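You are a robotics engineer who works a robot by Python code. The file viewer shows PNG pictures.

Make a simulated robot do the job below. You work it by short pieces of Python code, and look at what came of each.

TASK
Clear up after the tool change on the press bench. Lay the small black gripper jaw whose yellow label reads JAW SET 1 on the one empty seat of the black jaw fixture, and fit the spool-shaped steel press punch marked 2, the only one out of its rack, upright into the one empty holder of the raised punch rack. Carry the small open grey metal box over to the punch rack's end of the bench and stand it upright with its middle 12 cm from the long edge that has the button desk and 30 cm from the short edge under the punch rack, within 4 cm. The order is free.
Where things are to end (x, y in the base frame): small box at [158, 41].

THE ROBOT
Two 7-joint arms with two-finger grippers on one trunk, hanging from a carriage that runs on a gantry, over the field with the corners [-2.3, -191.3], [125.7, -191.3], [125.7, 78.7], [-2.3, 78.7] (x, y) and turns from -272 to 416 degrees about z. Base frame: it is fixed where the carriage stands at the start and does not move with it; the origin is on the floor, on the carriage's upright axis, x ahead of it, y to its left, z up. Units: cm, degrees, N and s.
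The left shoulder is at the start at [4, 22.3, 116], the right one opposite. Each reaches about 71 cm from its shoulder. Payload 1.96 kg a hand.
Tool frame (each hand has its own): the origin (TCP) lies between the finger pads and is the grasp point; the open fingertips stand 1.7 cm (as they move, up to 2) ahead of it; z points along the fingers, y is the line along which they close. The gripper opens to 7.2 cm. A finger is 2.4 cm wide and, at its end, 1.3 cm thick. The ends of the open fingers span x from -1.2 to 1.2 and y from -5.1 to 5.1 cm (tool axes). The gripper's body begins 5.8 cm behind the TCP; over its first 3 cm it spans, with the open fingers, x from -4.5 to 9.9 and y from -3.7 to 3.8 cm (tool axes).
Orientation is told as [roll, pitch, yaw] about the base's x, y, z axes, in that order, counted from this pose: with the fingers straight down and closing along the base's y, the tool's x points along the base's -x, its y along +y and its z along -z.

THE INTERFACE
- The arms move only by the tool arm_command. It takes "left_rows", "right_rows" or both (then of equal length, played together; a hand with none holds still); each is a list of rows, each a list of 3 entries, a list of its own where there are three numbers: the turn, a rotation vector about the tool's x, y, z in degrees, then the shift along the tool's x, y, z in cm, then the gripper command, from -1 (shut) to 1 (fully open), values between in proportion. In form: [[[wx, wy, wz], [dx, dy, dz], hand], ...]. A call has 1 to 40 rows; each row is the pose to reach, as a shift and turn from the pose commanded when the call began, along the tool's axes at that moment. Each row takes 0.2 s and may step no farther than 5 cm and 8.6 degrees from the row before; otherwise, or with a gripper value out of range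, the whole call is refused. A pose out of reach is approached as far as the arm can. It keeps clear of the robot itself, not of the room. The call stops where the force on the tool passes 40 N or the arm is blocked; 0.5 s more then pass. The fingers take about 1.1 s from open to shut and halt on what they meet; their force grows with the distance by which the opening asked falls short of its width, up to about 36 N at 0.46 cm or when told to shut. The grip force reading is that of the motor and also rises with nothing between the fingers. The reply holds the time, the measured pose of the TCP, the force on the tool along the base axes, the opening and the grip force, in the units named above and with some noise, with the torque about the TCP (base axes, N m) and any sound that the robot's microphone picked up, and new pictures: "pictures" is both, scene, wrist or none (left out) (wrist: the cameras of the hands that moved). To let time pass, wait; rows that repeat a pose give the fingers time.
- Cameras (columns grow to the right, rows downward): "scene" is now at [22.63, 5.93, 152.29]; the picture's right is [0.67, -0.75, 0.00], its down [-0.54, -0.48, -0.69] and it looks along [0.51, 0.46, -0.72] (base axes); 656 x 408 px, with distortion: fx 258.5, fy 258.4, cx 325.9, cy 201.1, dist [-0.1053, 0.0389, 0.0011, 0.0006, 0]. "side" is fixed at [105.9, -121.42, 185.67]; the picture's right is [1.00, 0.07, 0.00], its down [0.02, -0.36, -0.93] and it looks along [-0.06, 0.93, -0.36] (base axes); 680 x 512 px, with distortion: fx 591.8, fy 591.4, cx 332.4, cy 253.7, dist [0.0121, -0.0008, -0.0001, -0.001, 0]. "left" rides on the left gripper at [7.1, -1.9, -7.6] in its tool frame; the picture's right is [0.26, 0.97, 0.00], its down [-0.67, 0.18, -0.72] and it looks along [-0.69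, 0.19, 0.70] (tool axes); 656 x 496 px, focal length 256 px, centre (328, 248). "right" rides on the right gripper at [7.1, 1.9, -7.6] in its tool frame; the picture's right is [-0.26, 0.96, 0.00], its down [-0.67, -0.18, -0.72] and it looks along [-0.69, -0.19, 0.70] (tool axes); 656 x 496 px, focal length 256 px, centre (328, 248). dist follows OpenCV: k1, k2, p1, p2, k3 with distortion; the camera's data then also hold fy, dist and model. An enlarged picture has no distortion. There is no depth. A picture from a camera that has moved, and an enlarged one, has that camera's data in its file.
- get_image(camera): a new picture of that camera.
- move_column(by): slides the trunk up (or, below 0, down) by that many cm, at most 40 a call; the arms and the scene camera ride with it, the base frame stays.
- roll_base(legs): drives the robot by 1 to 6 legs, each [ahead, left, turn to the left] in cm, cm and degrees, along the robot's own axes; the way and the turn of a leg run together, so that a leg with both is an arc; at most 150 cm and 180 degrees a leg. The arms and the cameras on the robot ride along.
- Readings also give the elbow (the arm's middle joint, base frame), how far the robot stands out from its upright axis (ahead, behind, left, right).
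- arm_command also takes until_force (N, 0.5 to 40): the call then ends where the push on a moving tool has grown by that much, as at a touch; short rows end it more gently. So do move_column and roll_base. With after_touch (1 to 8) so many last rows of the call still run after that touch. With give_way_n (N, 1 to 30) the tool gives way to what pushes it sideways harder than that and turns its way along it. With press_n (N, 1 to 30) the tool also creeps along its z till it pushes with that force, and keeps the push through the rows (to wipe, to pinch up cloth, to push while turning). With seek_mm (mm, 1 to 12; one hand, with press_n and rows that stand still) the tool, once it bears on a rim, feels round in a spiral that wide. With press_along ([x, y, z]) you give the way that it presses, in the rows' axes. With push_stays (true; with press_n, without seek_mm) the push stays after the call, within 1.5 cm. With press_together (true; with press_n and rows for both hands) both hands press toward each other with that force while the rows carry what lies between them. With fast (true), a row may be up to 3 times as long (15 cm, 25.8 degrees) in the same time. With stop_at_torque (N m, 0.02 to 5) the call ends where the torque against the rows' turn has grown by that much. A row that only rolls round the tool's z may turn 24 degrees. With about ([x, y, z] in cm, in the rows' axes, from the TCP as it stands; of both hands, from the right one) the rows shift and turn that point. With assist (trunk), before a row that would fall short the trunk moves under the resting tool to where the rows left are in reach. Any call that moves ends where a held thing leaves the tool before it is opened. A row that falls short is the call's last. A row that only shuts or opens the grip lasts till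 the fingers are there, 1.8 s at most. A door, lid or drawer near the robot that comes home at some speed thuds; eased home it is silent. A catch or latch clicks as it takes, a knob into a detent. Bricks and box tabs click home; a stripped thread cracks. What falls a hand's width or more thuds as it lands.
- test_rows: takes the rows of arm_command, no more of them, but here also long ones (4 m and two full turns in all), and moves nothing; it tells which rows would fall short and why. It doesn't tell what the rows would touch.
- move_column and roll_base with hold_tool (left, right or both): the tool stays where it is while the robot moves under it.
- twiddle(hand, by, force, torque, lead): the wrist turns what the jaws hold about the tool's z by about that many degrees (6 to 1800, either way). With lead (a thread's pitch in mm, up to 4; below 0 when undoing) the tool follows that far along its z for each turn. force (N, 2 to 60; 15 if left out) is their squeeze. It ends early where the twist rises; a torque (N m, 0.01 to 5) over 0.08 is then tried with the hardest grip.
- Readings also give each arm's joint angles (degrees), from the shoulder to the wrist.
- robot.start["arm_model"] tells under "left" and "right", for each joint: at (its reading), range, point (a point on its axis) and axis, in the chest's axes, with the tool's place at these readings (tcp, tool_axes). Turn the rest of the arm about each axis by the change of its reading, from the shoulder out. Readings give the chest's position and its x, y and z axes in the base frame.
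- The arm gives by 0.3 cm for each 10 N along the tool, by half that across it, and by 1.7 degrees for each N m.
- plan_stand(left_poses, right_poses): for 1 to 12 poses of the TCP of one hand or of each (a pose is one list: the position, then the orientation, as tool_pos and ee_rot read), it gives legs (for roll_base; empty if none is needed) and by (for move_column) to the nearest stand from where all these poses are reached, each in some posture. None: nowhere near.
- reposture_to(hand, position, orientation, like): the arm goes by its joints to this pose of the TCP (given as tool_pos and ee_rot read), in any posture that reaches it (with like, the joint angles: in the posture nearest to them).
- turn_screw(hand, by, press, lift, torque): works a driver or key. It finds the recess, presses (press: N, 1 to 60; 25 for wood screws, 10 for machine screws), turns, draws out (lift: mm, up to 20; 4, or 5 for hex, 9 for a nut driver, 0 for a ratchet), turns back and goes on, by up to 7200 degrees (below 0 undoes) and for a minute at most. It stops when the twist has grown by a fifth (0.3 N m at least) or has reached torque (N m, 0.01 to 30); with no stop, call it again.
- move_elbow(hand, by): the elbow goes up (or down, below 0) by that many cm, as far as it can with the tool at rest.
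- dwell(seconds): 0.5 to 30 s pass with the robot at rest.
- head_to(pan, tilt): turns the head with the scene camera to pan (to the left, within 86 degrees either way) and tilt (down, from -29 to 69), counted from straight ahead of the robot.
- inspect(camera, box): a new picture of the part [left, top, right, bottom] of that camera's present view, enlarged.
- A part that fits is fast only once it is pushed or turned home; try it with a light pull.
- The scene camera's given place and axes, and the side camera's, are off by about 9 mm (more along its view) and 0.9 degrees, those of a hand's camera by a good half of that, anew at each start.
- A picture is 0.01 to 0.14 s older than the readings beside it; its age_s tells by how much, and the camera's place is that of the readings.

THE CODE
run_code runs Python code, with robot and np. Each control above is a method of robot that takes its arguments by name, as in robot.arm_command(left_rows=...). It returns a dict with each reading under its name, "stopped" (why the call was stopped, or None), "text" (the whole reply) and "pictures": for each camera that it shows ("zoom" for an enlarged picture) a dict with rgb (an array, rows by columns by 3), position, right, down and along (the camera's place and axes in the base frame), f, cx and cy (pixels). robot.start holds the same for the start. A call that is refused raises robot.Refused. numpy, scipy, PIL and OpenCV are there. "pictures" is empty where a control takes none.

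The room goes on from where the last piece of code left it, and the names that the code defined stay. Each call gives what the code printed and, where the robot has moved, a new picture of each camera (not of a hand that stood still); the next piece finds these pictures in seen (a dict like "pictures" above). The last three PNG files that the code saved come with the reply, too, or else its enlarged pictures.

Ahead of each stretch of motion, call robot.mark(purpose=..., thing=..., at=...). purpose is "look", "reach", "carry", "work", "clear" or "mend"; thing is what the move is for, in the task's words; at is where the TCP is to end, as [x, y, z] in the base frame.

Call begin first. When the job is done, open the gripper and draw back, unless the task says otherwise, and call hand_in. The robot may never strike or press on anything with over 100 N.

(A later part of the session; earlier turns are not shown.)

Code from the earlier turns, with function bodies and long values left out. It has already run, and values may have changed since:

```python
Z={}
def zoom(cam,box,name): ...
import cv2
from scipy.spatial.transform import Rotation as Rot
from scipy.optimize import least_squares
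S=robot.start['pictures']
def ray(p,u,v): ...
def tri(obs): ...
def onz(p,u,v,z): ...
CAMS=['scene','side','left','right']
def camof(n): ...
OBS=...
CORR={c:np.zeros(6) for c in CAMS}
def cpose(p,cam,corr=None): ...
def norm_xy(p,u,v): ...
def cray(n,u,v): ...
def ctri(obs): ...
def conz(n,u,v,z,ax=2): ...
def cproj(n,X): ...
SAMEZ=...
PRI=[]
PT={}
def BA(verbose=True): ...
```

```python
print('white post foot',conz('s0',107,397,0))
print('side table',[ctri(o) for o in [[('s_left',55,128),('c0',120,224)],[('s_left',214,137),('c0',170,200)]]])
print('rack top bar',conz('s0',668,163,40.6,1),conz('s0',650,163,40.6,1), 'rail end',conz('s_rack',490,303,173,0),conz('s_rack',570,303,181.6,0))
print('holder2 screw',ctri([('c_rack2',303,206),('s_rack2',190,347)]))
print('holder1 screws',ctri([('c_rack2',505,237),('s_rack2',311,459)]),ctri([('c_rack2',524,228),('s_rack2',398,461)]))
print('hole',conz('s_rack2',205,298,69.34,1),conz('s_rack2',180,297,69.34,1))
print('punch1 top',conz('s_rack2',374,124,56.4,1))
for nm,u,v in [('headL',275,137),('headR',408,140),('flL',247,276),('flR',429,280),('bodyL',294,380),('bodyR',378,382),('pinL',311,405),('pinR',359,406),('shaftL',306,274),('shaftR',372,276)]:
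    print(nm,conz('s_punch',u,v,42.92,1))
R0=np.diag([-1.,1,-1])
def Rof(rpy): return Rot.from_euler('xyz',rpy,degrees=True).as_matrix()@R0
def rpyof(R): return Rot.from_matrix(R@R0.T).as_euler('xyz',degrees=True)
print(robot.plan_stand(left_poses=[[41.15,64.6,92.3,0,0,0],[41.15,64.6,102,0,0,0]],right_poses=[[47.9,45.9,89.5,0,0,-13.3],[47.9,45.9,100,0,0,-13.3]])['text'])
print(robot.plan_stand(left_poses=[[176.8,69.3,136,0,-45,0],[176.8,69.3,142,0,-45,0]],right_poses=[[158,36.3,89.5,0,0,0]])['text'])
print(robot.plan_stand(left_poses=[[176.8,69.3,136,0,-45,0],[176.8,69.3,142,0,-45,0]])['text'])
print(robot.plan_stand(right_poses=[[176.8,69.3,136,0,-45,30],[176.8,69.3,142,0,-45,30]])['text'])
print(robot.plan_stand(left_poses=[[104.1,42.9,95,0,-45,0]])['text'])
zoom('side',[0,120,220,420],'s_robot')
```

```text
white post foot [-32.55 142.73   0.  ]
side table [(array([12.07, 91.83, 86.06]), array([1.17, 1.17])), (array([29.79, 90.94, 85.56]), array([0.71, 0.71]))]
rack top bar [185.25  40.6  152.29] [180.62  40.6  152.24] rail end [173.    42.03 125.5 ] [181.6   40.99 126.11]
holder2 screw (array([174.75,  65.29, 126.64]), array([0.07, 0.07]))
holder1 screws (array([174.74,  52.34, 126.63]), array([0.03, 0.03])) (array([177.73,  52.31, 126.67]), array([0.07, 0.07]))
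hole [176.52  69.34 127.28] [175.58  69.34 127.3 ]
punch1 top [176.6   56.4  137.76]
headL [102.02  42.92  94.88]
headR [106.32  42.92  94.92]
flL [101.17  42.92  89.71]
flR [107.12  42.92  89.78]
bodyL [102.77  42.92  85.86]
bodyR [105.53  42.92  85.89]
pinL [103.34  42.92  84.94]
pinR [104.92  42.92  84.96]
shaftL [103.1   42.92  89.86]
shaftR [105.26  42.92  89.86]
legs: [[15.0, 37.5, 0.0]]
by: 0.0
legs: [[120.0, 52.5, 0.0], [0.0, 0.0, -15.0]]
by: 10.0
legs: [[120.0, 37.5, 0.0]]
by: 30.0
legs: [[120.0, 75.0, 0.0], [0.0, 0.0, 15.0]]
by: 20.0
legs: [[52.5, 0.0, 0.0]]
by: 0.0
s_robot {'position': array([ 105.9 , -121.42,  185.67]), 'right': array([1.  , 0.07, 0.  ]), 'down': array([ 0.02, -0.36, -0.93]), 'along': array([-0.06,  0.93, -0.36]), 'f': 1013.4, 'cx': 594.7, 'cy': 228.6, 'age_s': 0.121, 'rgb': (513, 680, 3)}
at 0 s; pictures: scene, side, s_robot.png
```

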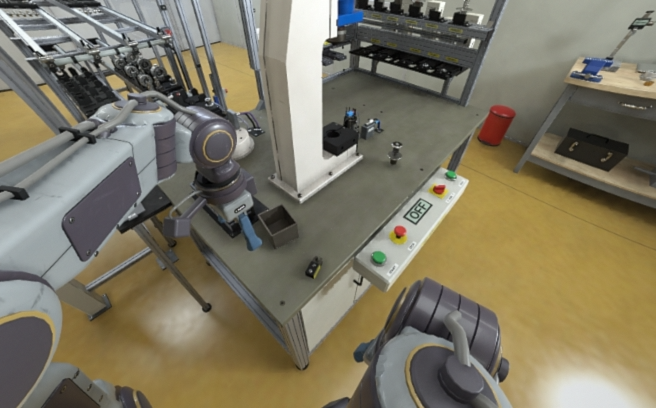

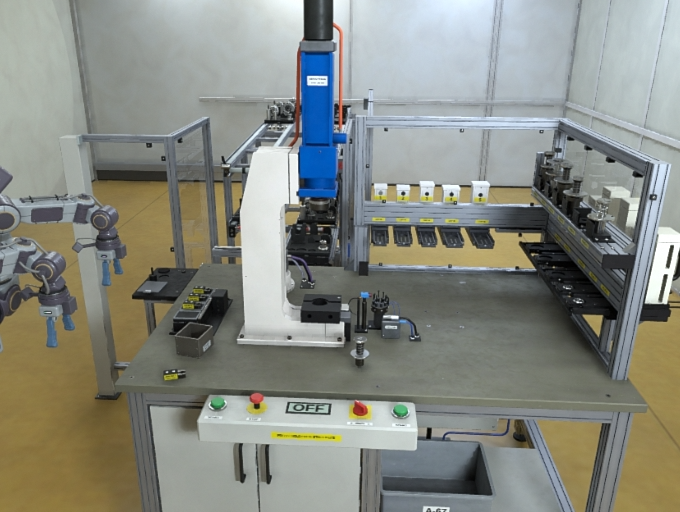

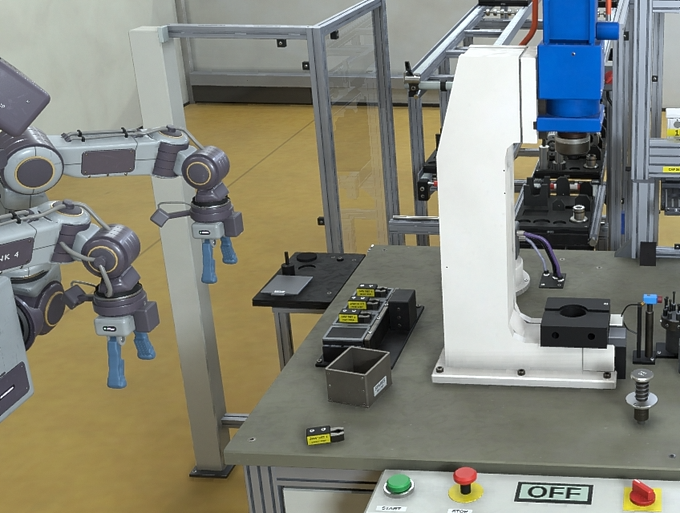

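```python
from scipy.spatial.transform import Slerp
from scipy.ndimage import gaussian_filter1d
ST=dict(robot.start); GR={'left':1.0,'right':1.0}
def upd(r,show=True):
    ST.update({k:v for k,v in r.items() if k not in('pictures',)})
    if show: print(r['text'])
    return r
def pose(h): return np.array(ST[h+'_tool_pos'],float),Rof(ST[h+'_ee_rot'])
def gcmd(w): return float(np.clip(w/7.2*2-1,-1,1))
def path(h,wps,grip=None,v=3.5,w=7.0,n=None,blend=0.0,start=None):
    p0,Rs=start or pose(h)
    P=[p0]+[np.array(a[0],float) for a in wps];RR=[Rs]
    for a in wps: RR.append(RR[-1] if a[1] is None else (Rof(a[1]) if np.ndim(a[1])==1 else a[1]))
    rots=Rot.from_matrix(np.array(RR))
    L=[max(np.linalg.norm(P[i+1]-P[i])/v,np.degrees((rots[i].inv()*rots[i+1]).magnitude())/w,1e-3) for i in range(len(wps))]
    s=np.r_[0,np.cumsum(L)];ss=np.linspace(0,s[-1],401)
    D=np.array([np.interp(ss,s,np.array(P)[:,k]) for k in range(3)]).T
    if blend>0 and len(wps)>1:
        E=np.r_[2*D[0]-D[:0:-1],D,2*D[-1]-D[-2::-1]]
        D=gaussian_filter1d(E,blend/v/s[-1]*400,axis=0)[400:801]
    N=n or int(min(40,np.ceil(s[-1])+3))
    ramp=min(3,N/2);vel=np.minimum(1,np.minimum((np.arange(N)+.5)/ramp,(N-np.arange(N)-.5)/ramp));u=np.cumsum(vel)/vel.sum()
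    sl=Slerp(s,rots);rows=[];g0=GR[h];g1=g0 if grip is None else grip
    for k,t in enumerate(u):
        x=min(t*s[-1],s[-1]);p=np.array([np.interp(x,ss,D[:,j]) for j in range(3)]);R=sl(x).as_matrix()
        rows.append([np.degrees(Rot.from_matrix(Rs.T@R).as_rotvec()).round(3).tolist(),(Rs.T@(p-p0)).round(3).tolist(),float(g1)])
    return rows
def go(h,wps,grip=None,v=3.5,w=7.0,n=None,blend=0.0,**kw):
    rows=path(h,wps,grip,v,w,n,blend)
    r=robot.arm_command(**{h+'_rows':rows},**kw)
    if grip is not None: GR[h]=grip
    return upd(r)
def setgrip(h,g,n=1,**kw):
    r=robot.arm_command(**{h+'_rows':[[[0,0,0],[0,0,0],g]]*n},**kw);GR[h]=g;return upd(r)
AM=robot.start['arm_model']
def fk(h,q):
    m=AM[h];R=np.eye(3);t=np.zeros(3);pts=[]
    for i in range(7):
        p=np.array(m['point'][i]);pts.append(R@p+t)
        a=np.array(m['axis'][i]);Ri=Rot.from_rotvec(a/np.linalg.norm(a)*np.radians(q[i]-m['at'][i])).as_matrix()
        t=R@(p-Ri@p)+t;R=R@Ri
    return R@np.array(m['tcp'])+t,R@np.array(m['tool_axes']).T,np.array(pts)
def ik(h,p,R,base,q0,wq=0.002):
    Rb=Rot.from_euler('z',base[3],degrees=True).as_matrix();pc=Rb.T@(np.array(p)-np.array(base[:3]));Rc=Rb.T@R
    rg=np.array(AM[h]['range'])
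    def f(q):
        a,b,_=fk(h,q);return np.r_[a-pc,np.degrees(Rot.from_matrix(b.T@Rc).as_rotvec())*.5,wq*(q-q0)]
    res=least_squares(f,np.clip(q0,rg[:,0]+1.1,rg[:,1]-1.1),bounds=(rg[:,0]+1,rg[:,1]-1))
    pts=fk(h,res.x)[2]@Rb.T+np.array(base[:3])
    return res.x,np.linalg.norm(res.fun[:6]),pts
jc=(PT['j1a']+PT['j1b'])/2;d=PT['j1b']-PT['j1a'];jy=np.degrees(np.arctan2(d[1],d[0]));print(jc,jy)
for nm,u,v in [('tl',230,185),('tr',325,181),('bl',252,322),('br',340,319),('tipl',276,386),('tipr',351,385)]: print(nm,conz('l_jaw',u,v,87.05))
print(robot.test_rows(left_rows=path('left',[([46.4,33.2,95],[0,0,jy]),([46.4,33.2,87.6],None)],gcmd(5.5)))['text'])
```

```text
[46.09 33.09 87.16] 17.893359112866897
tl [44.73 31.47 87.05]
tr [44.01 33.71 87.05]
bl [48.37 32.58 87.05]
br [47.66 34.8  87.05]
tipl [50.13 33.52 87.05]
tipr [49.56 35.48 87.05]
every row is in reach
at 0 s; pictures: scene, side
```

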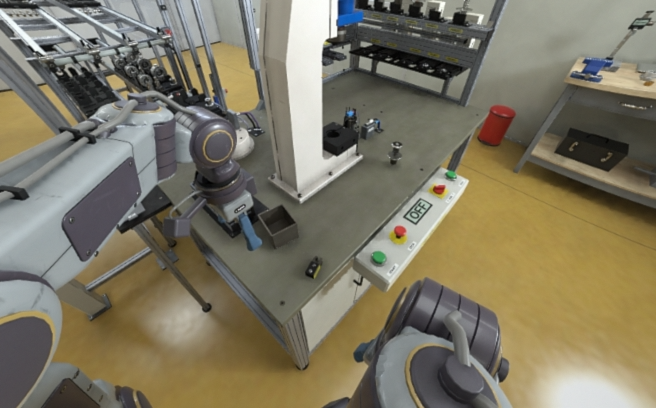

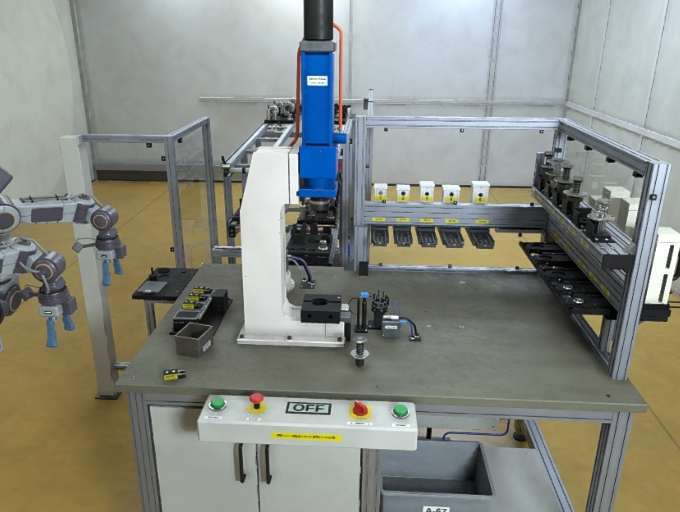

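```python
jy=17.1
robot.mark(purpose='reach',thing='gripper jaw JAW SET 1',at=[46.5,33.2,87.6])
r=go('left',[([46.5,33.2,94.5],[0,0,jy])],gcmd(5.2),pictures='wrist')
Z['l1']=r['pictures']['left']
print(cproj('l1',[PT['j1a'],PT['j1b']]))
c=cproj('l1',jc)[0]
zoom('left',[int(c[0]-100),int(c[1]-60),int(c[0]+100),int(c[1]+90)],'l_jaw1')
```

```text
time_s: 3.0
left_tool_pos: [46.61, 33.29, 94.63]
left_ee_rot: [-0.1, 0.1, 17.2]
left_ft_force: [0.6, 0.3, 0.6]
left_moment: [0.02, 0.0, -0.01]
left_gripper_width: 5.2
left_grip_force: 0.0
left_joint angles: [123.7, 3.5, -24.7, 79.3, -26.1, -43.5, 18.7]
left_elbow: [26.85, 25.06, 128.26]
right_tool_pos: [30.87, 3.59, 116.11]
right_ee_rot: [0.0, -0.1, 0.1]
right_ft_force: [0.2, -0.7, 0.5]
right_moment: [-0.01, 0.03, 0.03]
right_gripper_width: 7.2
right_grip_force: 0.0
right_joint angles: [153.6, -8.1, 65.5, 85.1, 58.0, -65.3, 8.5]
right_elbow: [16.48, -16.21, 138.39]
left joints allow a turn about the tool's z of: [220.0, -220.0]
trunk travel left (down, up): [-48.3, 35.7]
robot x, y, heading: [0.01, 0.12, -0.1]
stands out: [51.3, 9.4, 37.7, 28.0]
chest position: [-0.0, 0.07, 116.07]
chest axes: [[1.0, 0.0, 0.0], [0.0, 1.0, 0.0], [0.0, 0.0, 1.0]]
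head pan, tilt: [41.8, 46.4]
[[329.07 126.87]
 [321.11 158.79]]
l_jaw1 {'position': array([ 40.53,  29.59, 102.15]), 'right': array([-0.53,  0.85, -0.  ]), 'down': array([0.59, 0.37, 0.71]), 'along': array([ 0.6 ,  0.38, -0.7 ]), 'f': 838.2, 'cx': 341.1, 'cy': 543.2, 'age_s': 0.026, 'rgb': (496, 656, 3)}
at 3 s; pictures: scene, left, side, l_jaw1.png
```

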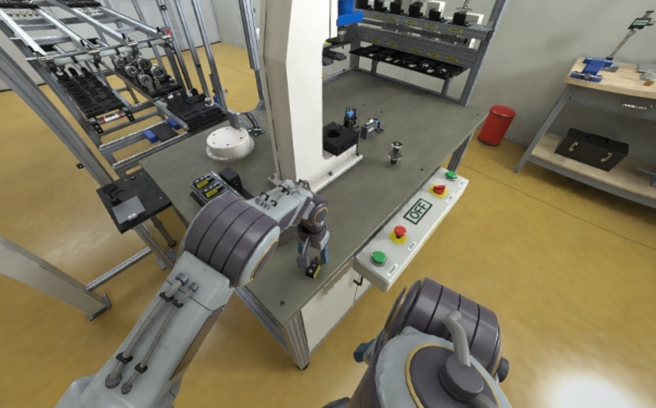

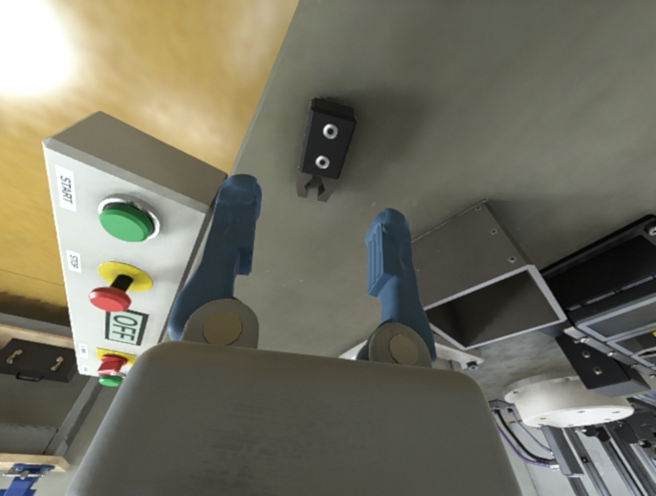

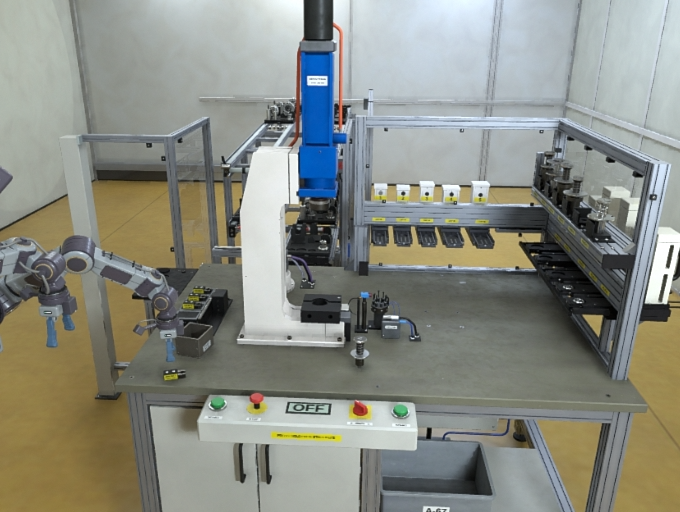

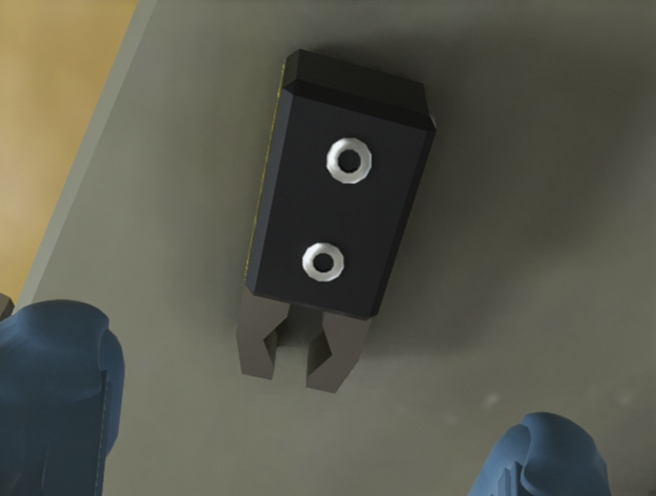

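```python
OBS['j1a'].append(('l_jaw1',349,161));OBS['j1b'].append(('l_jaw1',323,262))
OBS['bA0'].append(('l1',485,200));OBS['bA'].append(('l1',531,266));OBS['bD'].append(('l1',568,319))
OBS['btn1']=[('c0',378,257),('s0',217,402),('l1',126,224)]
BA(['j1a','j1b','t1','j2a','j2b','bA','bB','bC','bD','ptop','btn1'])
```

```text
scene [-0.61  0.36 -0.67  0.23 -0.59 -0.64] [0.34 0.33 0.36 0.21 0.19 0.18]
side [-0.03  0.13 -0.04  0.3   0.18 -0.04] [0.48 0.45 0.62 0.13 0.15 0.11]
left [ 0.58  0.04 -0.36 -0.33  0.1  -0.11] [0.21 0.24 0.32 0.11 0.14 0.17]
right [-0.06  0.12  0.66 -0.16  0.08  0.07] [0.24 0.26 0.35 0.19 0.2  0.22]
j1a [44.99 33.25 87.14] [0.24 0.19 0.31] [0.29 0.1  0.15 0.73 0.35]
j1b [46.89 33.86 87.14] [0.24 0.19 0.31] [0.29 0.2  0.17 0.43 0.12]
bA [43.56 47.25 92.06] [0.25 0.2  0.31] [1.08 1.3  0.66 0.46]
bB [51.81 45.31 92.04] [0.25 0.2  0.31] [0.21 0.54 0.83]
bD [45.69 56.71 92.05] [0.25 0.21 0.32] [0.48 0.57 0.57 1.1 ]
bC [53.99 54.73 92.05] [0.26 0.23 0.32] [0.24 0.28]
ptop [104.19  43.5   95.4 ] [0.32 0.27 0.33] [0.22 0.21 0.32]
t1 [33.8  33.03 84.95] [0.25 0.23 0.33] [0.4  0.25 0.29 0.83]
j2a [39.94 71.84 92.72] [0.27 0.25 0.35] [0.25 0.2 ]
j2b [41.89 71.85 92.72] [0.27 0.25 0.35] [0.3  0.22]
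btn1 [63.1  22.41 84.38] [0.32 0.22 0.37] [0.44 0.32 0.23]
at 3 s; pictures: none, as the robot has not moved
```

```python
zoom('left',[160,160,450,380],'l_fing')
zoom('scene',[285,215,345,285],'c_fing')
zoom('right',[180,150,530,410],'r_fing')
```

```text
l_fing {'position': array([ 40.53,  29.59, 102.15]), 'right': array([-0.53,  0.85, -0.  ]), 'down': array([0.59, 0.37, 0.71]), 'along': array([ 0.6 ,  0.38, -0.7 ]), 'f': 576.1, 'cx': 379.9, 'cy': 198.4, 'age_s': 0.026, 'rgb': (496, 656, 3)}
c_fing {'position': array([ 22.63,   5.94, 152.29]), 'right': array([ 0.67, -0.75,  0.  ]), 'down': array([-0.54, -0.48, -0.69]), 'along': array([ 0.51,  0.46, -0.72]), 'f': 1497.5, 'cx': 392.1, 'cy': -80.9, 'age_s': 0.045, 'rgb': (412, 656, 3)}
r_fing {'position': array([ 23.79,   5.44, 123.64]), 'right': array([0.26, 0.97, 0.  ]), 'down': array([ 0.67, -0.18,  0.72]), 'along': array([ 0.69, -0.19, -0.7 ]), 'f': 479.0, 'cx': 277.4, 'cy': 188.0, 'age_s': 0.046, 'rgb': (496, 656, 3)}
at 3 s; pictures: l_fing.png, c_fing.png, r_fing.png
```

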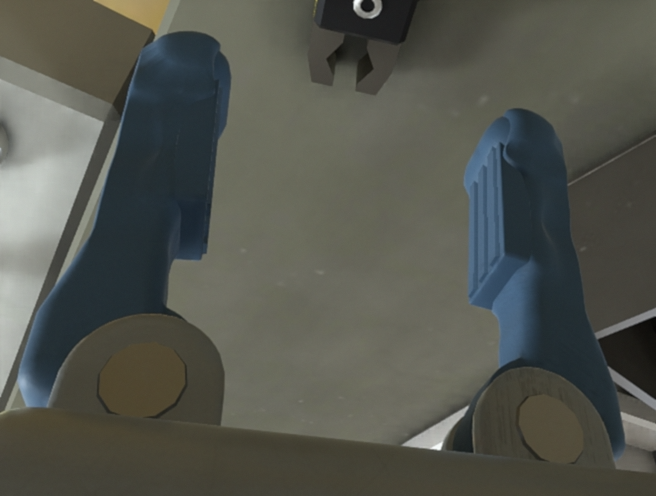

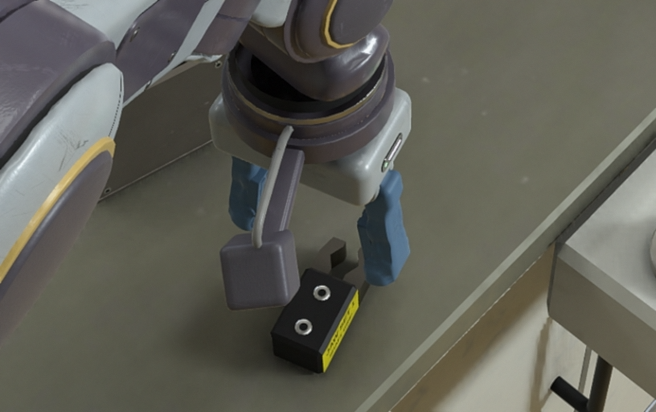

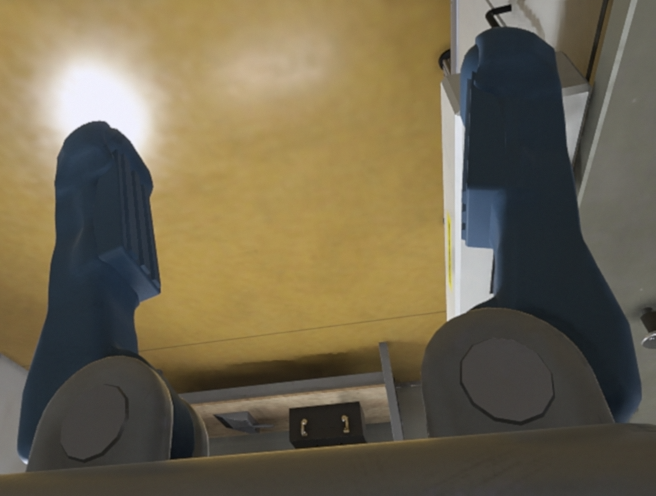

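```python
TC={'left':dict(position=np.array([7.1,-1.9,-7.6]),right=np.array([.2634,.9647,0]),down=np.array([-.6739,.1839,-.7156]),along=np.array([-.6903,.1887,.6986])),
    'right':dict(position=np.array([7.1,1.9,-7.6]),right=np.array([-.2634,.9647,0]),down=np.array([-.6739,-.1839,-.7156]),along=np.array([-.6903,-.1887,.6986]))}
for h,n in [('left','l_fing'),('right','r_fing')]:
    p,R=pose(h);print(h,R.T@(Z[n]['position']-p))
    p=np.array(robot.start[h+'_tool_pos']);R=Rof(robot.start[h+'_ee_rot']);print(h,R.T@(S[h]['position']-p))
for n,h in [('l_fing','left'),('r_fing','right')]:
    Z[n+'T']=dict(Z[n]);Z[n+'T'].update(TC[h])
def sym(n,obs,x0):
    def f(x): return np.concatenate([cproj(n,np.array([sx*x[0],sy*x[1],x[2]]))[0]-[u,v] for sx,sy,u,v in obs])
    r=least_squares(f,x0);return r.x,r.fun
for tag in ['corr','zero']:
    keep={k:v.copy() for k,v in CORR.items()}
    if tag=='zero':
        CORR['left']=np.zeros(6);CORR['right']=np.zeros(6)
    print(tag)
    print(' L pivot',sym('l_fingT',[(1,-1,142,379),(1,1,551,429)],[1.5,2,-5]))
    print(' R pivot',sym('r_fingT',[(1,-1,94,423),(1,1,507,381)],[1.5,2,-5]))
    print(' L pad rear',sym('l_fingT',[(1,1,504,252),(-1,1,470,303),(-1,-1,205,258)],[.9,2,-1]))
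    print(' R pad rear',sym('r_fingT',[(1,-1,123,246),(-1,-1,160,293),(-1,1,465,245)],[.9,2,-1]))
    print(' L pad front',sym('l_fingT',[(1,1,503,147),(-1,1,470,188),(1,-1,218,80)],[.9,2,1]))
    print(' L tips',conz('l_fingT',188,32,0,0),conz('l_fingT',520,109,0,0))
    print(' R tips',conz('r_fingT',97,122,0,0),conz('r_fingT',505,28,0,0))
    CORR.update(keep)
```

```text
left [ 6.92 -1.75 -7.5 ]
left [ 6.96 -1.82 -7.49]
right [ 7.06  1.86 -7.54]
right [ 7.05  1.87 -7.54]
corr
 L pivot (array([ 1.64,  2.25, -5.18]), array([-0.07,  0.55,  0.08, -0.63]))
 R pivot (array([ 0.04,  2.9 , -4.78]), array([ 0.04,  0.39, -0.03, -0.33]))
 L pad rear (array([ 0.77,  2.44, -1.88]), array([ -8.55,  -0.97,  -8.49,  -1.2 , -15.23,   0.22]))
 R pad rear (array([ 0.76,  2.88, -2.06]), array([ -8.85,   1.23,  -7.74,  -1.03, -13.84,   0.01]))
 L pad front (array([0.7 , 2.85, 1.07]), array([-10.46,  -3.93,  -3.12,   2.12, -11.47,   0.41]))
 L tips [-0.   -3.72  3.57] [0.   4.25 3.59]
 R tips [ 0.   -5.21  3.23] [0.   5.38 3.15]
zero
 L pivot (array([-0.95,  3.11, -3.83]), array([-0.06,  0.5 ,  0.07, -0.58]))
 R pivot (array([-0.2 ,  3.24, -4.85]), array([ 0.02,  0.15, -0.01, -0.13]))
 L pad rear (array([ 0.72,  2.22, -1.73]), array([18.22, -0.47, 16.96, -1.89, 30.4 ,  2.44]))
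 R pad rear (array([ 0.82,  3.11, -1.98]), array([-10.98,   1.15, -10.01,  -1.3 , -17.39,   0.13]))
 L pad front (array([0.64, 2.69, 1.19]), array([13.62, -3.51, 21.13, -0.37, 26.26,  3.71]))
 L tips [ 0.   -4.16  3.42] [0.   3.47 3.42]
 R tips [ 0.   -5.6   3.76] [0.   5.88 3.68]
at 3 s; pictures: none, as the robot has not moved
```

```python
SYM=[('l_fingT',[(1,1,504,252),(-1,1,470,303),(-1,-1,205,258)],[.77,2.4,-1.9]),
     ('r_fingT',[(1,-1,123,246),(-1,-1,160,293),(-1,1,465,245)],[.77,2.9,-2]),
     ('l_fingT',[(1,1,503,147),(-1,1,470,188),(1,-1,218,80)],[.7,2.8,1.1])]
def BA(verbose=True):
    names=list(OBS);X0=np.array([PT[n] if n in PT else ctri(OBS[n])[0] for n in names]);NP=len(names)
    ob=[(i,o[0],norm_xy(Z[o[0]],o[1],o[2])) for i,n in enumerate(names) for o in OBS[n]]
    nat={'scene':258,'side':592,'left':256,'right':256}
    sg_ob=np.array([np.sqrt((1.0/Z[n]['f'])**2+(0.15/nat[camof(n)])**2+(0 if n[0]=='s' else (0.06/np.linalg.norm(X0[i]-Z[n]['position']))**2+0.001**2)) for i,n,xy in ob])
    ims=sorted({o[1] for o in ob}|{s[0] for s in SYM});ii=np.array([o[0] for o in ob]);jj=np.array([ims.index(o[1]) for o in ob]);XY=np.array([o[2] for o in ob])
    zero={c:np.zeros(6) for c in CAMS};B=[cpose(Z[n],camof(n),zero) for n in ims];O0=np.array([b[0] for b in B]);RB=np.array([b[1] for b in B]);ci=np.array([CAMS.index(camof(n)) for n in ims])
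    def f(x):
        C=x[:24].reshape(4,6);X=x[24:24+3*NP].reshape(-1,3);Y=x[24+3*NP:].reshape(-1,3)
        O=O0+np.einsum('nij,nj->ni',RB,C[ci,:3]);R=RB@Rot.from_rotvec(np.radians(C[:,3:])).as_matrix()[ci]
        q=np.einsum('ni,nij->nj',X[ii]-O[jj],R[jj]);r=list(((q[:,:2]/q[:,2:]-XY)/sg_ob[:,None]).ravel())
        for k,c in enumerate(CAMS): r+=list(C[k]/(np.array([.55,.55,.9,.55,.55,.55])*(1 if c in('scene','side') else .6)))
        for g in SAMEZ:
            zs=np.array([X[names.index(n),2] for n in g if n in names]);r+=list((zs-zs.mean())/0.03)
        for n,a,v,s in PRI: r.append((X[names.index(n),a]-v)/s)
        for (n,o,_),y in zip(SYM,Y):
            j=ims.index(n)
            for sx,sy,u,v in o:
                q=(np.array([sx*y[0],sy*y[1],y[2]])-O[j])@R[j];r+=list((q[:2]/q[2]-norm_xy(Z[n],u,v))*Z[n]['f']/2.5)
        return np.array(r)
    res=least_squares(f,np.r_[np.concatenate([CORR[c] for c in CAMS]),X0.ravel(),np.ravel([s[2] for s in SYM])],loss='soft_l1',f_scale=2)
    x=res.x;sd=np.sqrt(np.diag(np.linalg.inv(res.jac.T@res.jac)))
    for k,c in enumerate(CAMS): CORR[c]=x[6*k:6*k+6];print(c,CORR[c],sd[6*k:6*k+6])
    r=f(x)
    for i,n in enumerate(names):
        PT[n]=x[24+3*i:27+3*i]
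        if verbose is True or (verbose and n in verbose): print(n,PT[n],sd[24+3*i:27+3*i],np.array([np.hypot(*r[2*k:2*k+2]) for k,o in enumerate(ob) if o[0]==i]))
    print('pads',x[24+3*NP:])
BA(['j1a','j1b','t1','j2a','j2b','bA','bB','bC','bD','ptop','btn1'])
```

```text
scene [-0.44  0.41 -0.74  0.22 -0.6  -0.68] [0.28 0.33 0.34 0.21 0.19 0.18]
side [ 0.05  0.1  -0.27  0.27  0.18 -0.07] [0.48 0.45 0.56 0.13 0.15 0.11]
left [ 0.39 -0.02 -0.35 -0.38  0.11 -0.14] [0.04 0.22 0.3  0.08 0.14 0.16]
right [-0.26  0.19  0.75 -0.16  0.1   0.05] [0.04 0.26 0.3  0.16 0.2  0.2 ]
j1a [45.06 33.06 87.1 ] [0.17 0.11 0.31] [0.38 0.1  0.15 0.69 0.5 ]
j1b [46.96 33.68 87.1 ] [0.17 0.11 0.31] [0.39 0.17 0.19 0.4  0.23]
bA [43.62 47.08 92.01] [0.17 0.13 0.32] [1.13 1.26 0.58 0.54]
bB [51.88 45.14 91.99] [0.18 0.13 0.32] [0.23 0.48 0.75]
bD [45.75 56.55 92.  ] [0.18 0.15 0.32] [0.51 0.54 0.51 0.92]
bC [54.05 54.57 92.  ] [0.2  0.18 0.32] [0.22 0.26]
ptop [104.27  43.35  95.38] [0.28 0.22 0.33] [0.22 0.25 0.32]
t1 [33.85 32.83 84.91] [0.16 0.15 0.33] [0.42 0.29 0.25 0.82]
j2a [39.99 71.7  92.64] [0.21 0.22 0.35] [0.27 0.22]
j2b [41.93 71.71 92.64] [0.21 0.22 0.35] [0.29 0.23]
btn1 [63.19 22.23 84.35] [0.27 0.16 0.37] [0.39 0.25 0.21]
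pads [ 0.76  2.4  -1.82  0.77  2.88 -2.13  0.7   2.83  1.15]
at 3 s; pictures: none, as the robot has not moved
```

```python
robot.mark(purpose='reach',thing='gripper jaw JAW SET 1',at=[46.35,33.47,87.2])
r=go('left',[([46.35,33.47,87.2],[0,0,jy])],v=2.5,until_force=6)
if not r['stopped']:
    r=setgrip('left',-1,pictures='wrist')
    zoom('side',[150,340,210,395],'s_jaw2')
```

```text
time_s: 6.5
left_tool_pos: [46.26, 33.46, 87.08]
left_ee_rot: [-0.2, 0.1, 17.2]
left_ft_force: [-0.9, 0.1, -0.5]
left_moment: [0.02, 0.02, 0.0]
left_gripper_width: 5.2
left_grip_force: 0.1
left_joint angles: [112.4, 5.2, -22.4, 75.2, -23.7, -36.1, 18.0]
left_elbow: [28.78, 25.37, 123.56]
right_tool_pos: [30.87, 3.58, 116.11]
right_ee_rot: [0.0, -0.1, 0.1]
right_ft_force: [-0.5, -0.6, -0.5]
right_moment: [0.02, 0.01, -0.02]
right_gripper_width: 7.2
right_grip_force: 0.0
right_joint angles: [153.6, -8.1, 65.5, 85.0, 58.0, -65.3, 8.5]
right_elbow: [16.48, -16.21, 138.39]
left joints allow a turn about the tool's z of: [230.0, -220.0]
trunk travel left (down, up): [-48.3, 35.7]
robot x, y, heading: [0.01, 0.12, -0.1]
stands out: [51.1, 9.4, 37.7, 28.0]
chest position: [-0.0, 0.07, 116.07]
chest axes: [[1.0, 0.0, 0.0], [0.0, 1.0, 0.0], [0.0, 0.0, 1.0]]
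head pan, tilt: [41.8, 46.4]
time_s: 7.7
left_tool_pos: [46.21, 33.49, 87.07]
left_ee_rot: [0.1, -0.1, 17.1]
left_ft_force: [0.1, -0.7, 0.6]
left_mean force: [0.15, 0.11, -0.29]
left_moment: [0.02, 0.03, -0.01]
left_gripper_width: 0.01
left_grip_force: 26.4
left_joint angles: [112.5, 4.7, -22.6, 75.7, -23.4, -35.7, 18.0]
left_elbow: [28.52, 25.76, 123.71]
right_tool_pos: [30.87, 3.58, 116.11]
right_ee_rot: [0.0, -0.1, 0.1]
right_ft_force: [-0.3, 0.8, 0.4]
right_mean force: [0.09, 0.04, -0.04]
right_moment: [0.0, -0.03, -0.01]
right_gripper_width: 7.2
right_grip_force: 0.0
right_joint angles: [153.6, -8.1, 65.5, 85.0, 58.0, -65.3, 8.5]
right_elbow: [16.48, -16.21, 138.39]
left joints allow a turn about the tool's z of: [230.0, -220.0]
trunk travel left (down, up): [-48.3, 35.7]
robot x, y, heading: [0.01, 0.12, -0.1]
stands out: [51.0, 9.4, 37.7, 28.0]
chest position: [-0.0, 0.07, 116.07]
chest axes: [[1.0, 0.0, 0.0], [0.0, 1.0, 0.0], [0.0, 0.0, 1.0]]
head pan, tilt: [41.8, 46.4]
s_jaw2 {'position': array([ 105.9 , -121.42,  185.67]), 'right': array([1.  , 0.07, 0.  ]), 'down': array([ 0.02, -0.36, -0.93]), 'along': array([-0.06,  0.93, -0.36]), 'f': 5524.8, 'cx': 1759.5, 'cy': -804.7, 'age_s': 0.109, 'rgb': (513, 680, 3)}
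at 8 s; pictures: scene, left, side, s_jaw2.png
```

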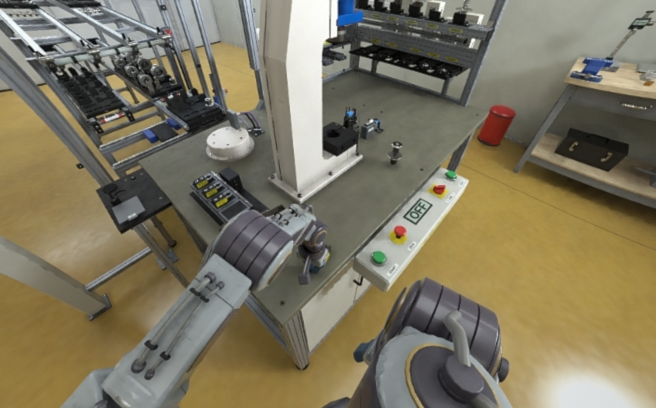

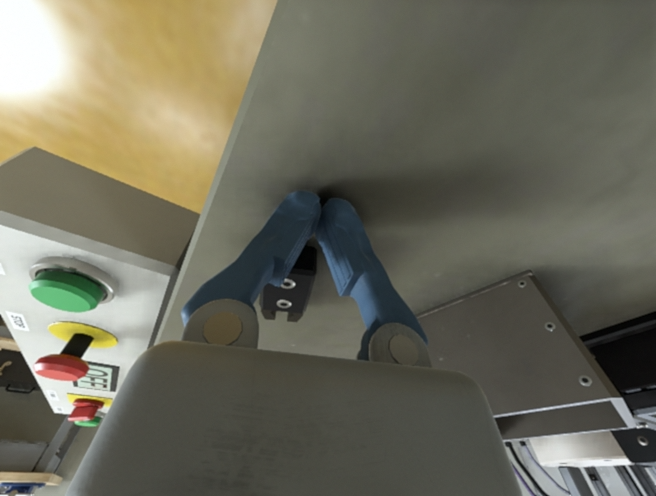

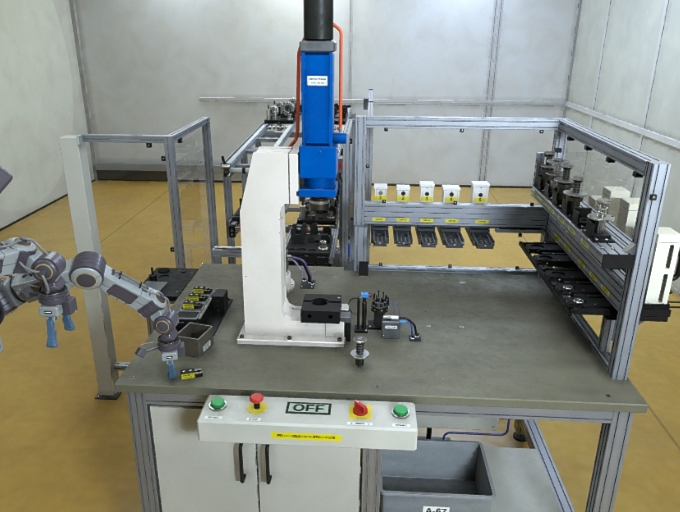

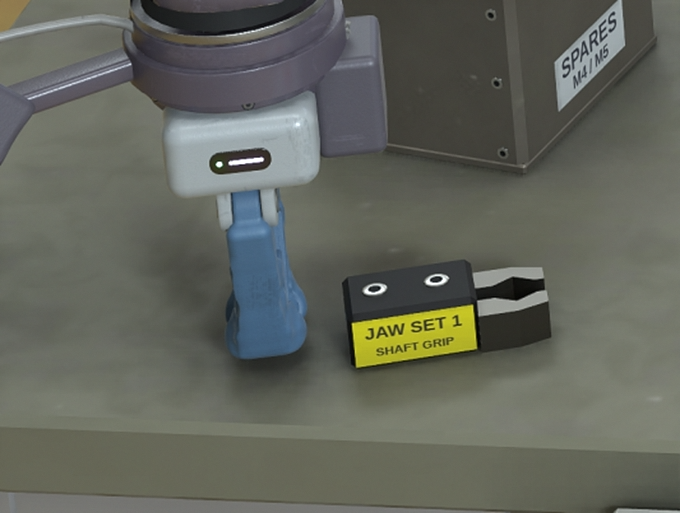

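```python
zoom('left',[235,235,345,330],'l_jaw2')
print(conz('s_jaw2',374,289,87.1),conz('s_jaw2',436,280,87.1))
```

```text
l_jaw2 {'position': array([40.03, 29.6 , 94.74]), 'right': array([-0.53,  0.85,  0.  ]), 'down': array([0.59, 0.37, 0.72]), 'along': array([ 0.6 ,  0.38, -0.7 ]), 'f': 1334.2, 'cx': 526.4, 'cy': 67.9, 'age_s': 0.029, 'rgb': (496, 656, 3)}
[50.1  33.86 87.1 ] [51.99 34.55 87.1 ]
at 8 s; pictures: l_jaw2.png
```

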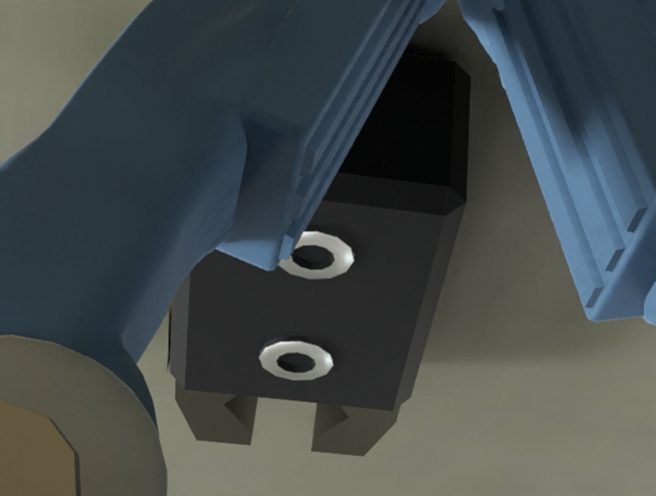

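```python
OBS['k1a']=[('l_jaw2',313,257),('s_jaw2',374,289)];OBS['k1b']=[('l_jaw2',296,362),('s_jaw2',436,280)]
SAMEZ[4]+=['k1a','k1b']
Z['l2']=r['pictures']['left'];OBS['bA0'].append(('l2',530,270));OBS['btn1'].append(('l2',64,294))
BA(['j1a','j1b','k1a','k1b','t1','j2a','j2b','bA','bA0','bB','bC','bD','ptop','btn1'])
print(conz('l_jaw2',445,215,87.0),conz('l_jaw2',393,409,87.0))
print(conz('s_jaw2',355,367,85.0),conz('s_jaw2',477,349,85.0))
print(conz('s_jaw',164,344,85.0),conz('s_jaw',313,325,85.0))
```

```text
scene [-0.46  0.4  -0.78  0.18 -0.61 -0.69] [0.28 0.33 0.34 0.21 0.19 0.18]
side [ 0.05  0.17 -0.18  0.29  0.15 -0.06] [0.48 0.44 0.55 0.13 0.15 0.1 ]
left [ 0.39 -0.   -0.41 -0.31  0.12 -0.16] [0.04 0.21 0.3  0.07 0.14 0.15]
right [-0.26  0.16  0.74 -0.16  0.11  0.02] [0.04 0.25 0.3  0.16 0.2  0.2 ]
j1a [45.01 33.05 87.09] [0.17 0.1  0.31] [0.48 0.14 0.47 0.63 0.87]
j1b [46.91 33.67 87.09] [0.17 0.11 0.31] [0.47 0.2  0.29 0.3  0.62]
bA [43.56 47.07 92.02] [0.17 0.13 0.32] [1.17 1.16 0.62 0.85]
bB [51.81 45.13 92.  ] [0.18 0.13 0.32] [0.24 0.51 0.77]
bD [45.68 56.54 92.01] [0.18 0.15 0.32] [0.48 0.45 0.44 0.63]
bC [53.97 54.55 92.01] [0.2  0.18 0.32] [0.19 0.25]
bA0 [43.37 47.01 85.07] [0.17 0.14 0.32] [0.46 0.67 0.39 1.77 1.63]
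ptop [104.18  43.35  95.36] [0.27 0.22 0.33] [0.24 0.23 0.31]
t1 [33.8  32.81 84.92] [0.16 0.15 0.33] [0.5  0.24 0.33 0.79]
j2a [39.9  71.69 92.64] [0.21 0.22 0.35] [0.23 0.18]
j2b [41.85 71.71 92.65] [0.21 0.22 0.35] [0.32 0.23]
btn1 [63.03 22.13 84.52] [0.27 0.15 0.35] [0.54 0.68 1.47 1.13]
k1a [50.01 33.89 87.08] [0.17 0.11 0.31] [0.32 0.18]
k1b [51.9  34.59 87.08] [0.17 0.11 0.31] [0.27 0.23]
pads [ 0.76  2.41 -1.84  0.77  2.89 -2.1   0.7   2.85  1.15]
[48.77 34.71 87.  ] [52.33 36.05 87.  ]
[49.65 32.41 85.  ] [53.36 33.75 85.  ]
[44.55 31.58 85.  ] [48.28 32.78 85.  ]
at 8 s; pictures: none, as the robot has not moved
```

```python
def brief(r,hs=('left','right')):
    ks=['stopped','time_s']+[h+'_'+k for h in hs for k in('tool_pos','ee_rot','ft_force','mean force','moment','gripper_width','grip_force','joint angles','elbow')]+['robot x, y, heading','chest position']
    print('; '.join(f'{k}: {r[k]}' for k in ks if k in r))
    known=('left_','right_','time_s','trunk travel','robot x','stands out','chest','head pan','left joints allow','right joints allow')
    for l in r['text'].split('\n'):
        if not l.startswith(known): print('  >>',l)
def upd(r,hs=('left','right')):
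    ST.update({k:v for k,v in r.items() if k!='pictures'});brief(r,hs);return r
def go(h,wps,grip=None,v=3.5,w=7.0,n=None,blend=0.0,**kw):
    rows=path(h,wps,grip,v,w,n,blend)
    r=robot.arm_command(**{h+'_rows':rows},**kw)
    if grip is not None: GR[h]=grip
    return upd(r,(h,))
def setgrip(h,g,n=1,**kw):
    r=robot.arm_command(**{h+'_rows':[[[0,0,0],[0,0,0],g]]*n},**kw);GR[h]=g;return upd(r,(h,))
jy=20.2
robot.mark(purpose='mend',thing='gripper jaw JAW SET 1',at=[51.2,34.33,87.1])
setgrip('left',gcmd(5.4))
r=go('left',[([48.0,33.3,87.4],[0,0,jy]),([51.2,34.33,87.1],None)],v=2,blend=1,pictures='wrist')
zoom('side',[160,340,220,395],'s_jaw3')
```

```text
stopped: None; time_s: 8.8; left_tool_pos: [46.21, 33.49, 87.06]; left_ee_rot: [0.1, -0.1, 17.1]; left_ft_force: [-1.1, 0.2, -0.1]; left_mean force: [0.08, -0.07, 0.03]; left_moment: [0.01, 0.01, 0.03]; left_gripper_width: 5.39; left_grip_force: 0.0; left_joint angles: [112.5, 4.7, -22.6, 75.7, -23.4, -35.7, 18.0]; left_elbow: [28.52, 25.76, 123.71]; robot x, y, heading: [0.01, 0.12, -0.1]; chest position: [-0.0, 0.07, 116.07]
stopped: None; time_s: 10.5; left_tool_pos: [51.35, 34.3, 86.89]; left_ee_rot: [0.2, 0.0, 20.2]; left_ft_force: [0.2, -0.1, -0.1]; left_moment: [-0.01, 0.05, -0.03]; left_gripper_width: 5.39; left_grip_force: 0.0; left_joint angles: [102.6, 10.6, -16.4, 51.1, -21.1, -49.7, 22.7]; left_elbow: [29.72, 27.93, 119.15]; robot x, y, heading: [0.01, 0.12, -0.1]; chest position: [-0.0, 0.07, 116.07]
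s_jaw3 {'position': array([ 105.9 , -121.42,  185.67]), 'right': array([1.  , 0.07, 0.  ]), 'down': array([ 0.02, -0.36, -0.93]), 'along': array([-0.06,  0.93, -0.36]), 'f': 5524.8, 'cx': 1666.5, 'cy': -804.7, 'age_s': 0.121, 'rgb': (513, 680, 3)}
at 10 s; pictures: scene, left, side, s_jaw3.png
```

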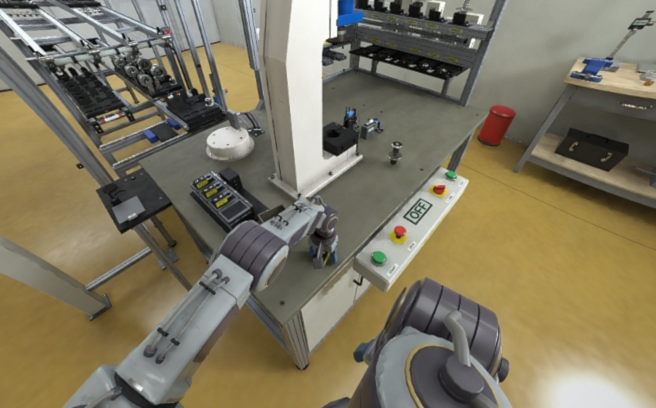

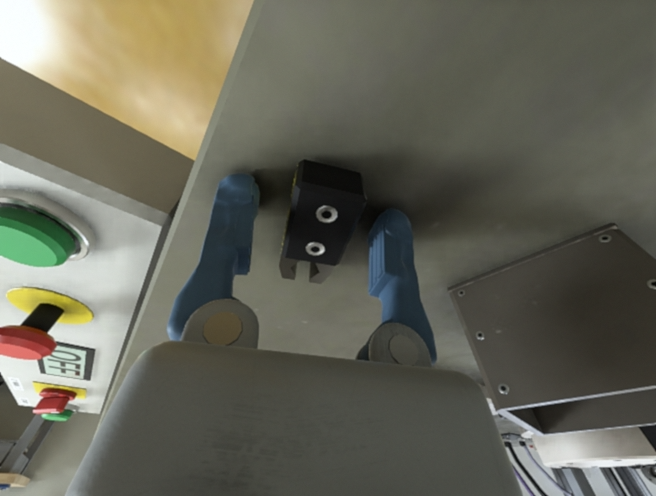

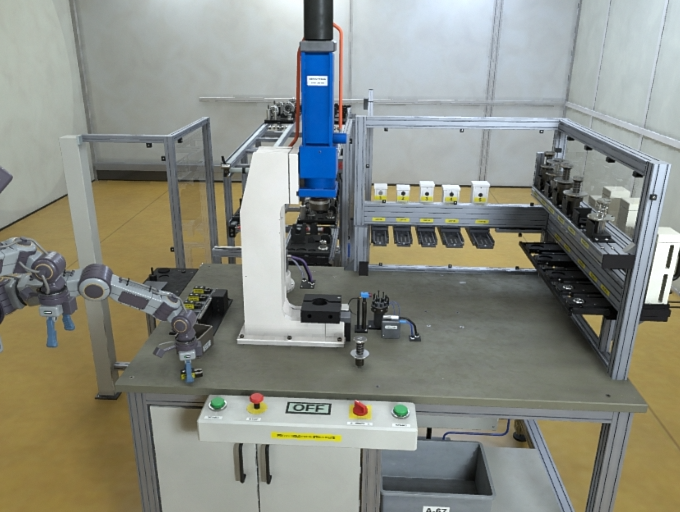

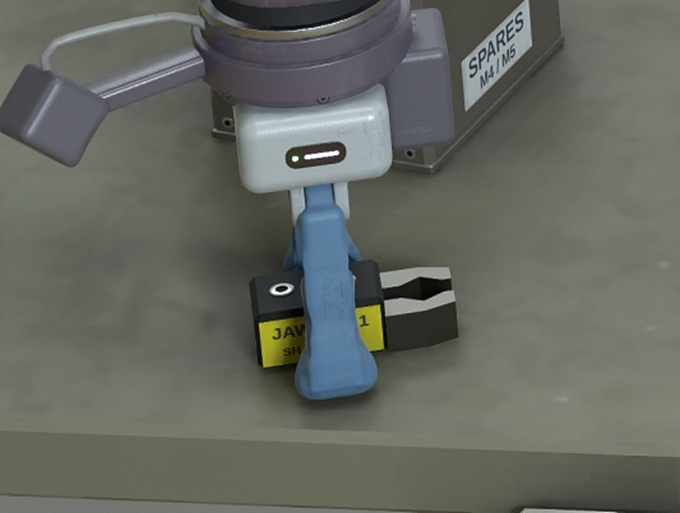

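```python
robot.mark(purpose='mend',thing='gripper jaw JAW SET 1',at=[51.3,34.3,87.2])
g=gcmd(2.35)
r=upd(robot.arm_command(left_rows=[[[0,0,0],[0,0,-0.3],gcmd(w)] for w in (4.6,3.8,3.2,2.75,2.35,2.35,2.35)],pictures='wrist'),('left',));GR['left']=g
zoom('left',[240,150,400,290],'l_jaw3')
zoom('side',[160,340,220,395],'s_jaw4')
```

```text
stopped: None; time_s: 12.9; left_tool_pos: [51.45, 34.29, 87.35]; left_ee_rot: [0.3, 0.0, 20.2]; left_ft_force: [-0.5, 0.3, -0.2]; left_mean force: [-0.03, -0.21, 0.04]; left_moment: [-0.02, 0.01, 0.01]; left_gripper_width: 2.82; left_grip_force: 26.9; left_joint angles: [103.2, 10.4, -16.5, 51.5, -21.1, -50.0, 22.7]; left_elbow: [29.51, 27.6, 119.07]; robot x, y, heading: [0.01, 0.12, -0.1]; chest position: [-0.0, 0.07, 116.07]
l_jaw3 {'position': array([45.48, 30.21, 95.09]), 'right': array([-0.58,  0.82,  0.  ]), 'down': array([0.57, 0.4 , 0.72]), 'along': array([ 0.58,  0.42, -0.7 ]), 'f': 905.3, 'cx': 356.3, 'cy': 347.2, 'age_s': 0.026, 'rgb': (496, 656, 3)}
s_jaw4 {'position': array([ 105.9 , -121.42,  185.67]), 'right': array([1.  , 0.07, 0.  ]), 'down': array([ 0.02, -0.36, -0.93]), 'along': array([-0.06,  0.93, -0.36]), 'f': 5524.8, 'cx': 1666.5, 'cy': -804.7, 'age_s': 0.106, 'rgb': (513, 680, 3)}
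at 13 s; pictures: scene, left, side, l_jaw3.png, s_jaw4.png
```

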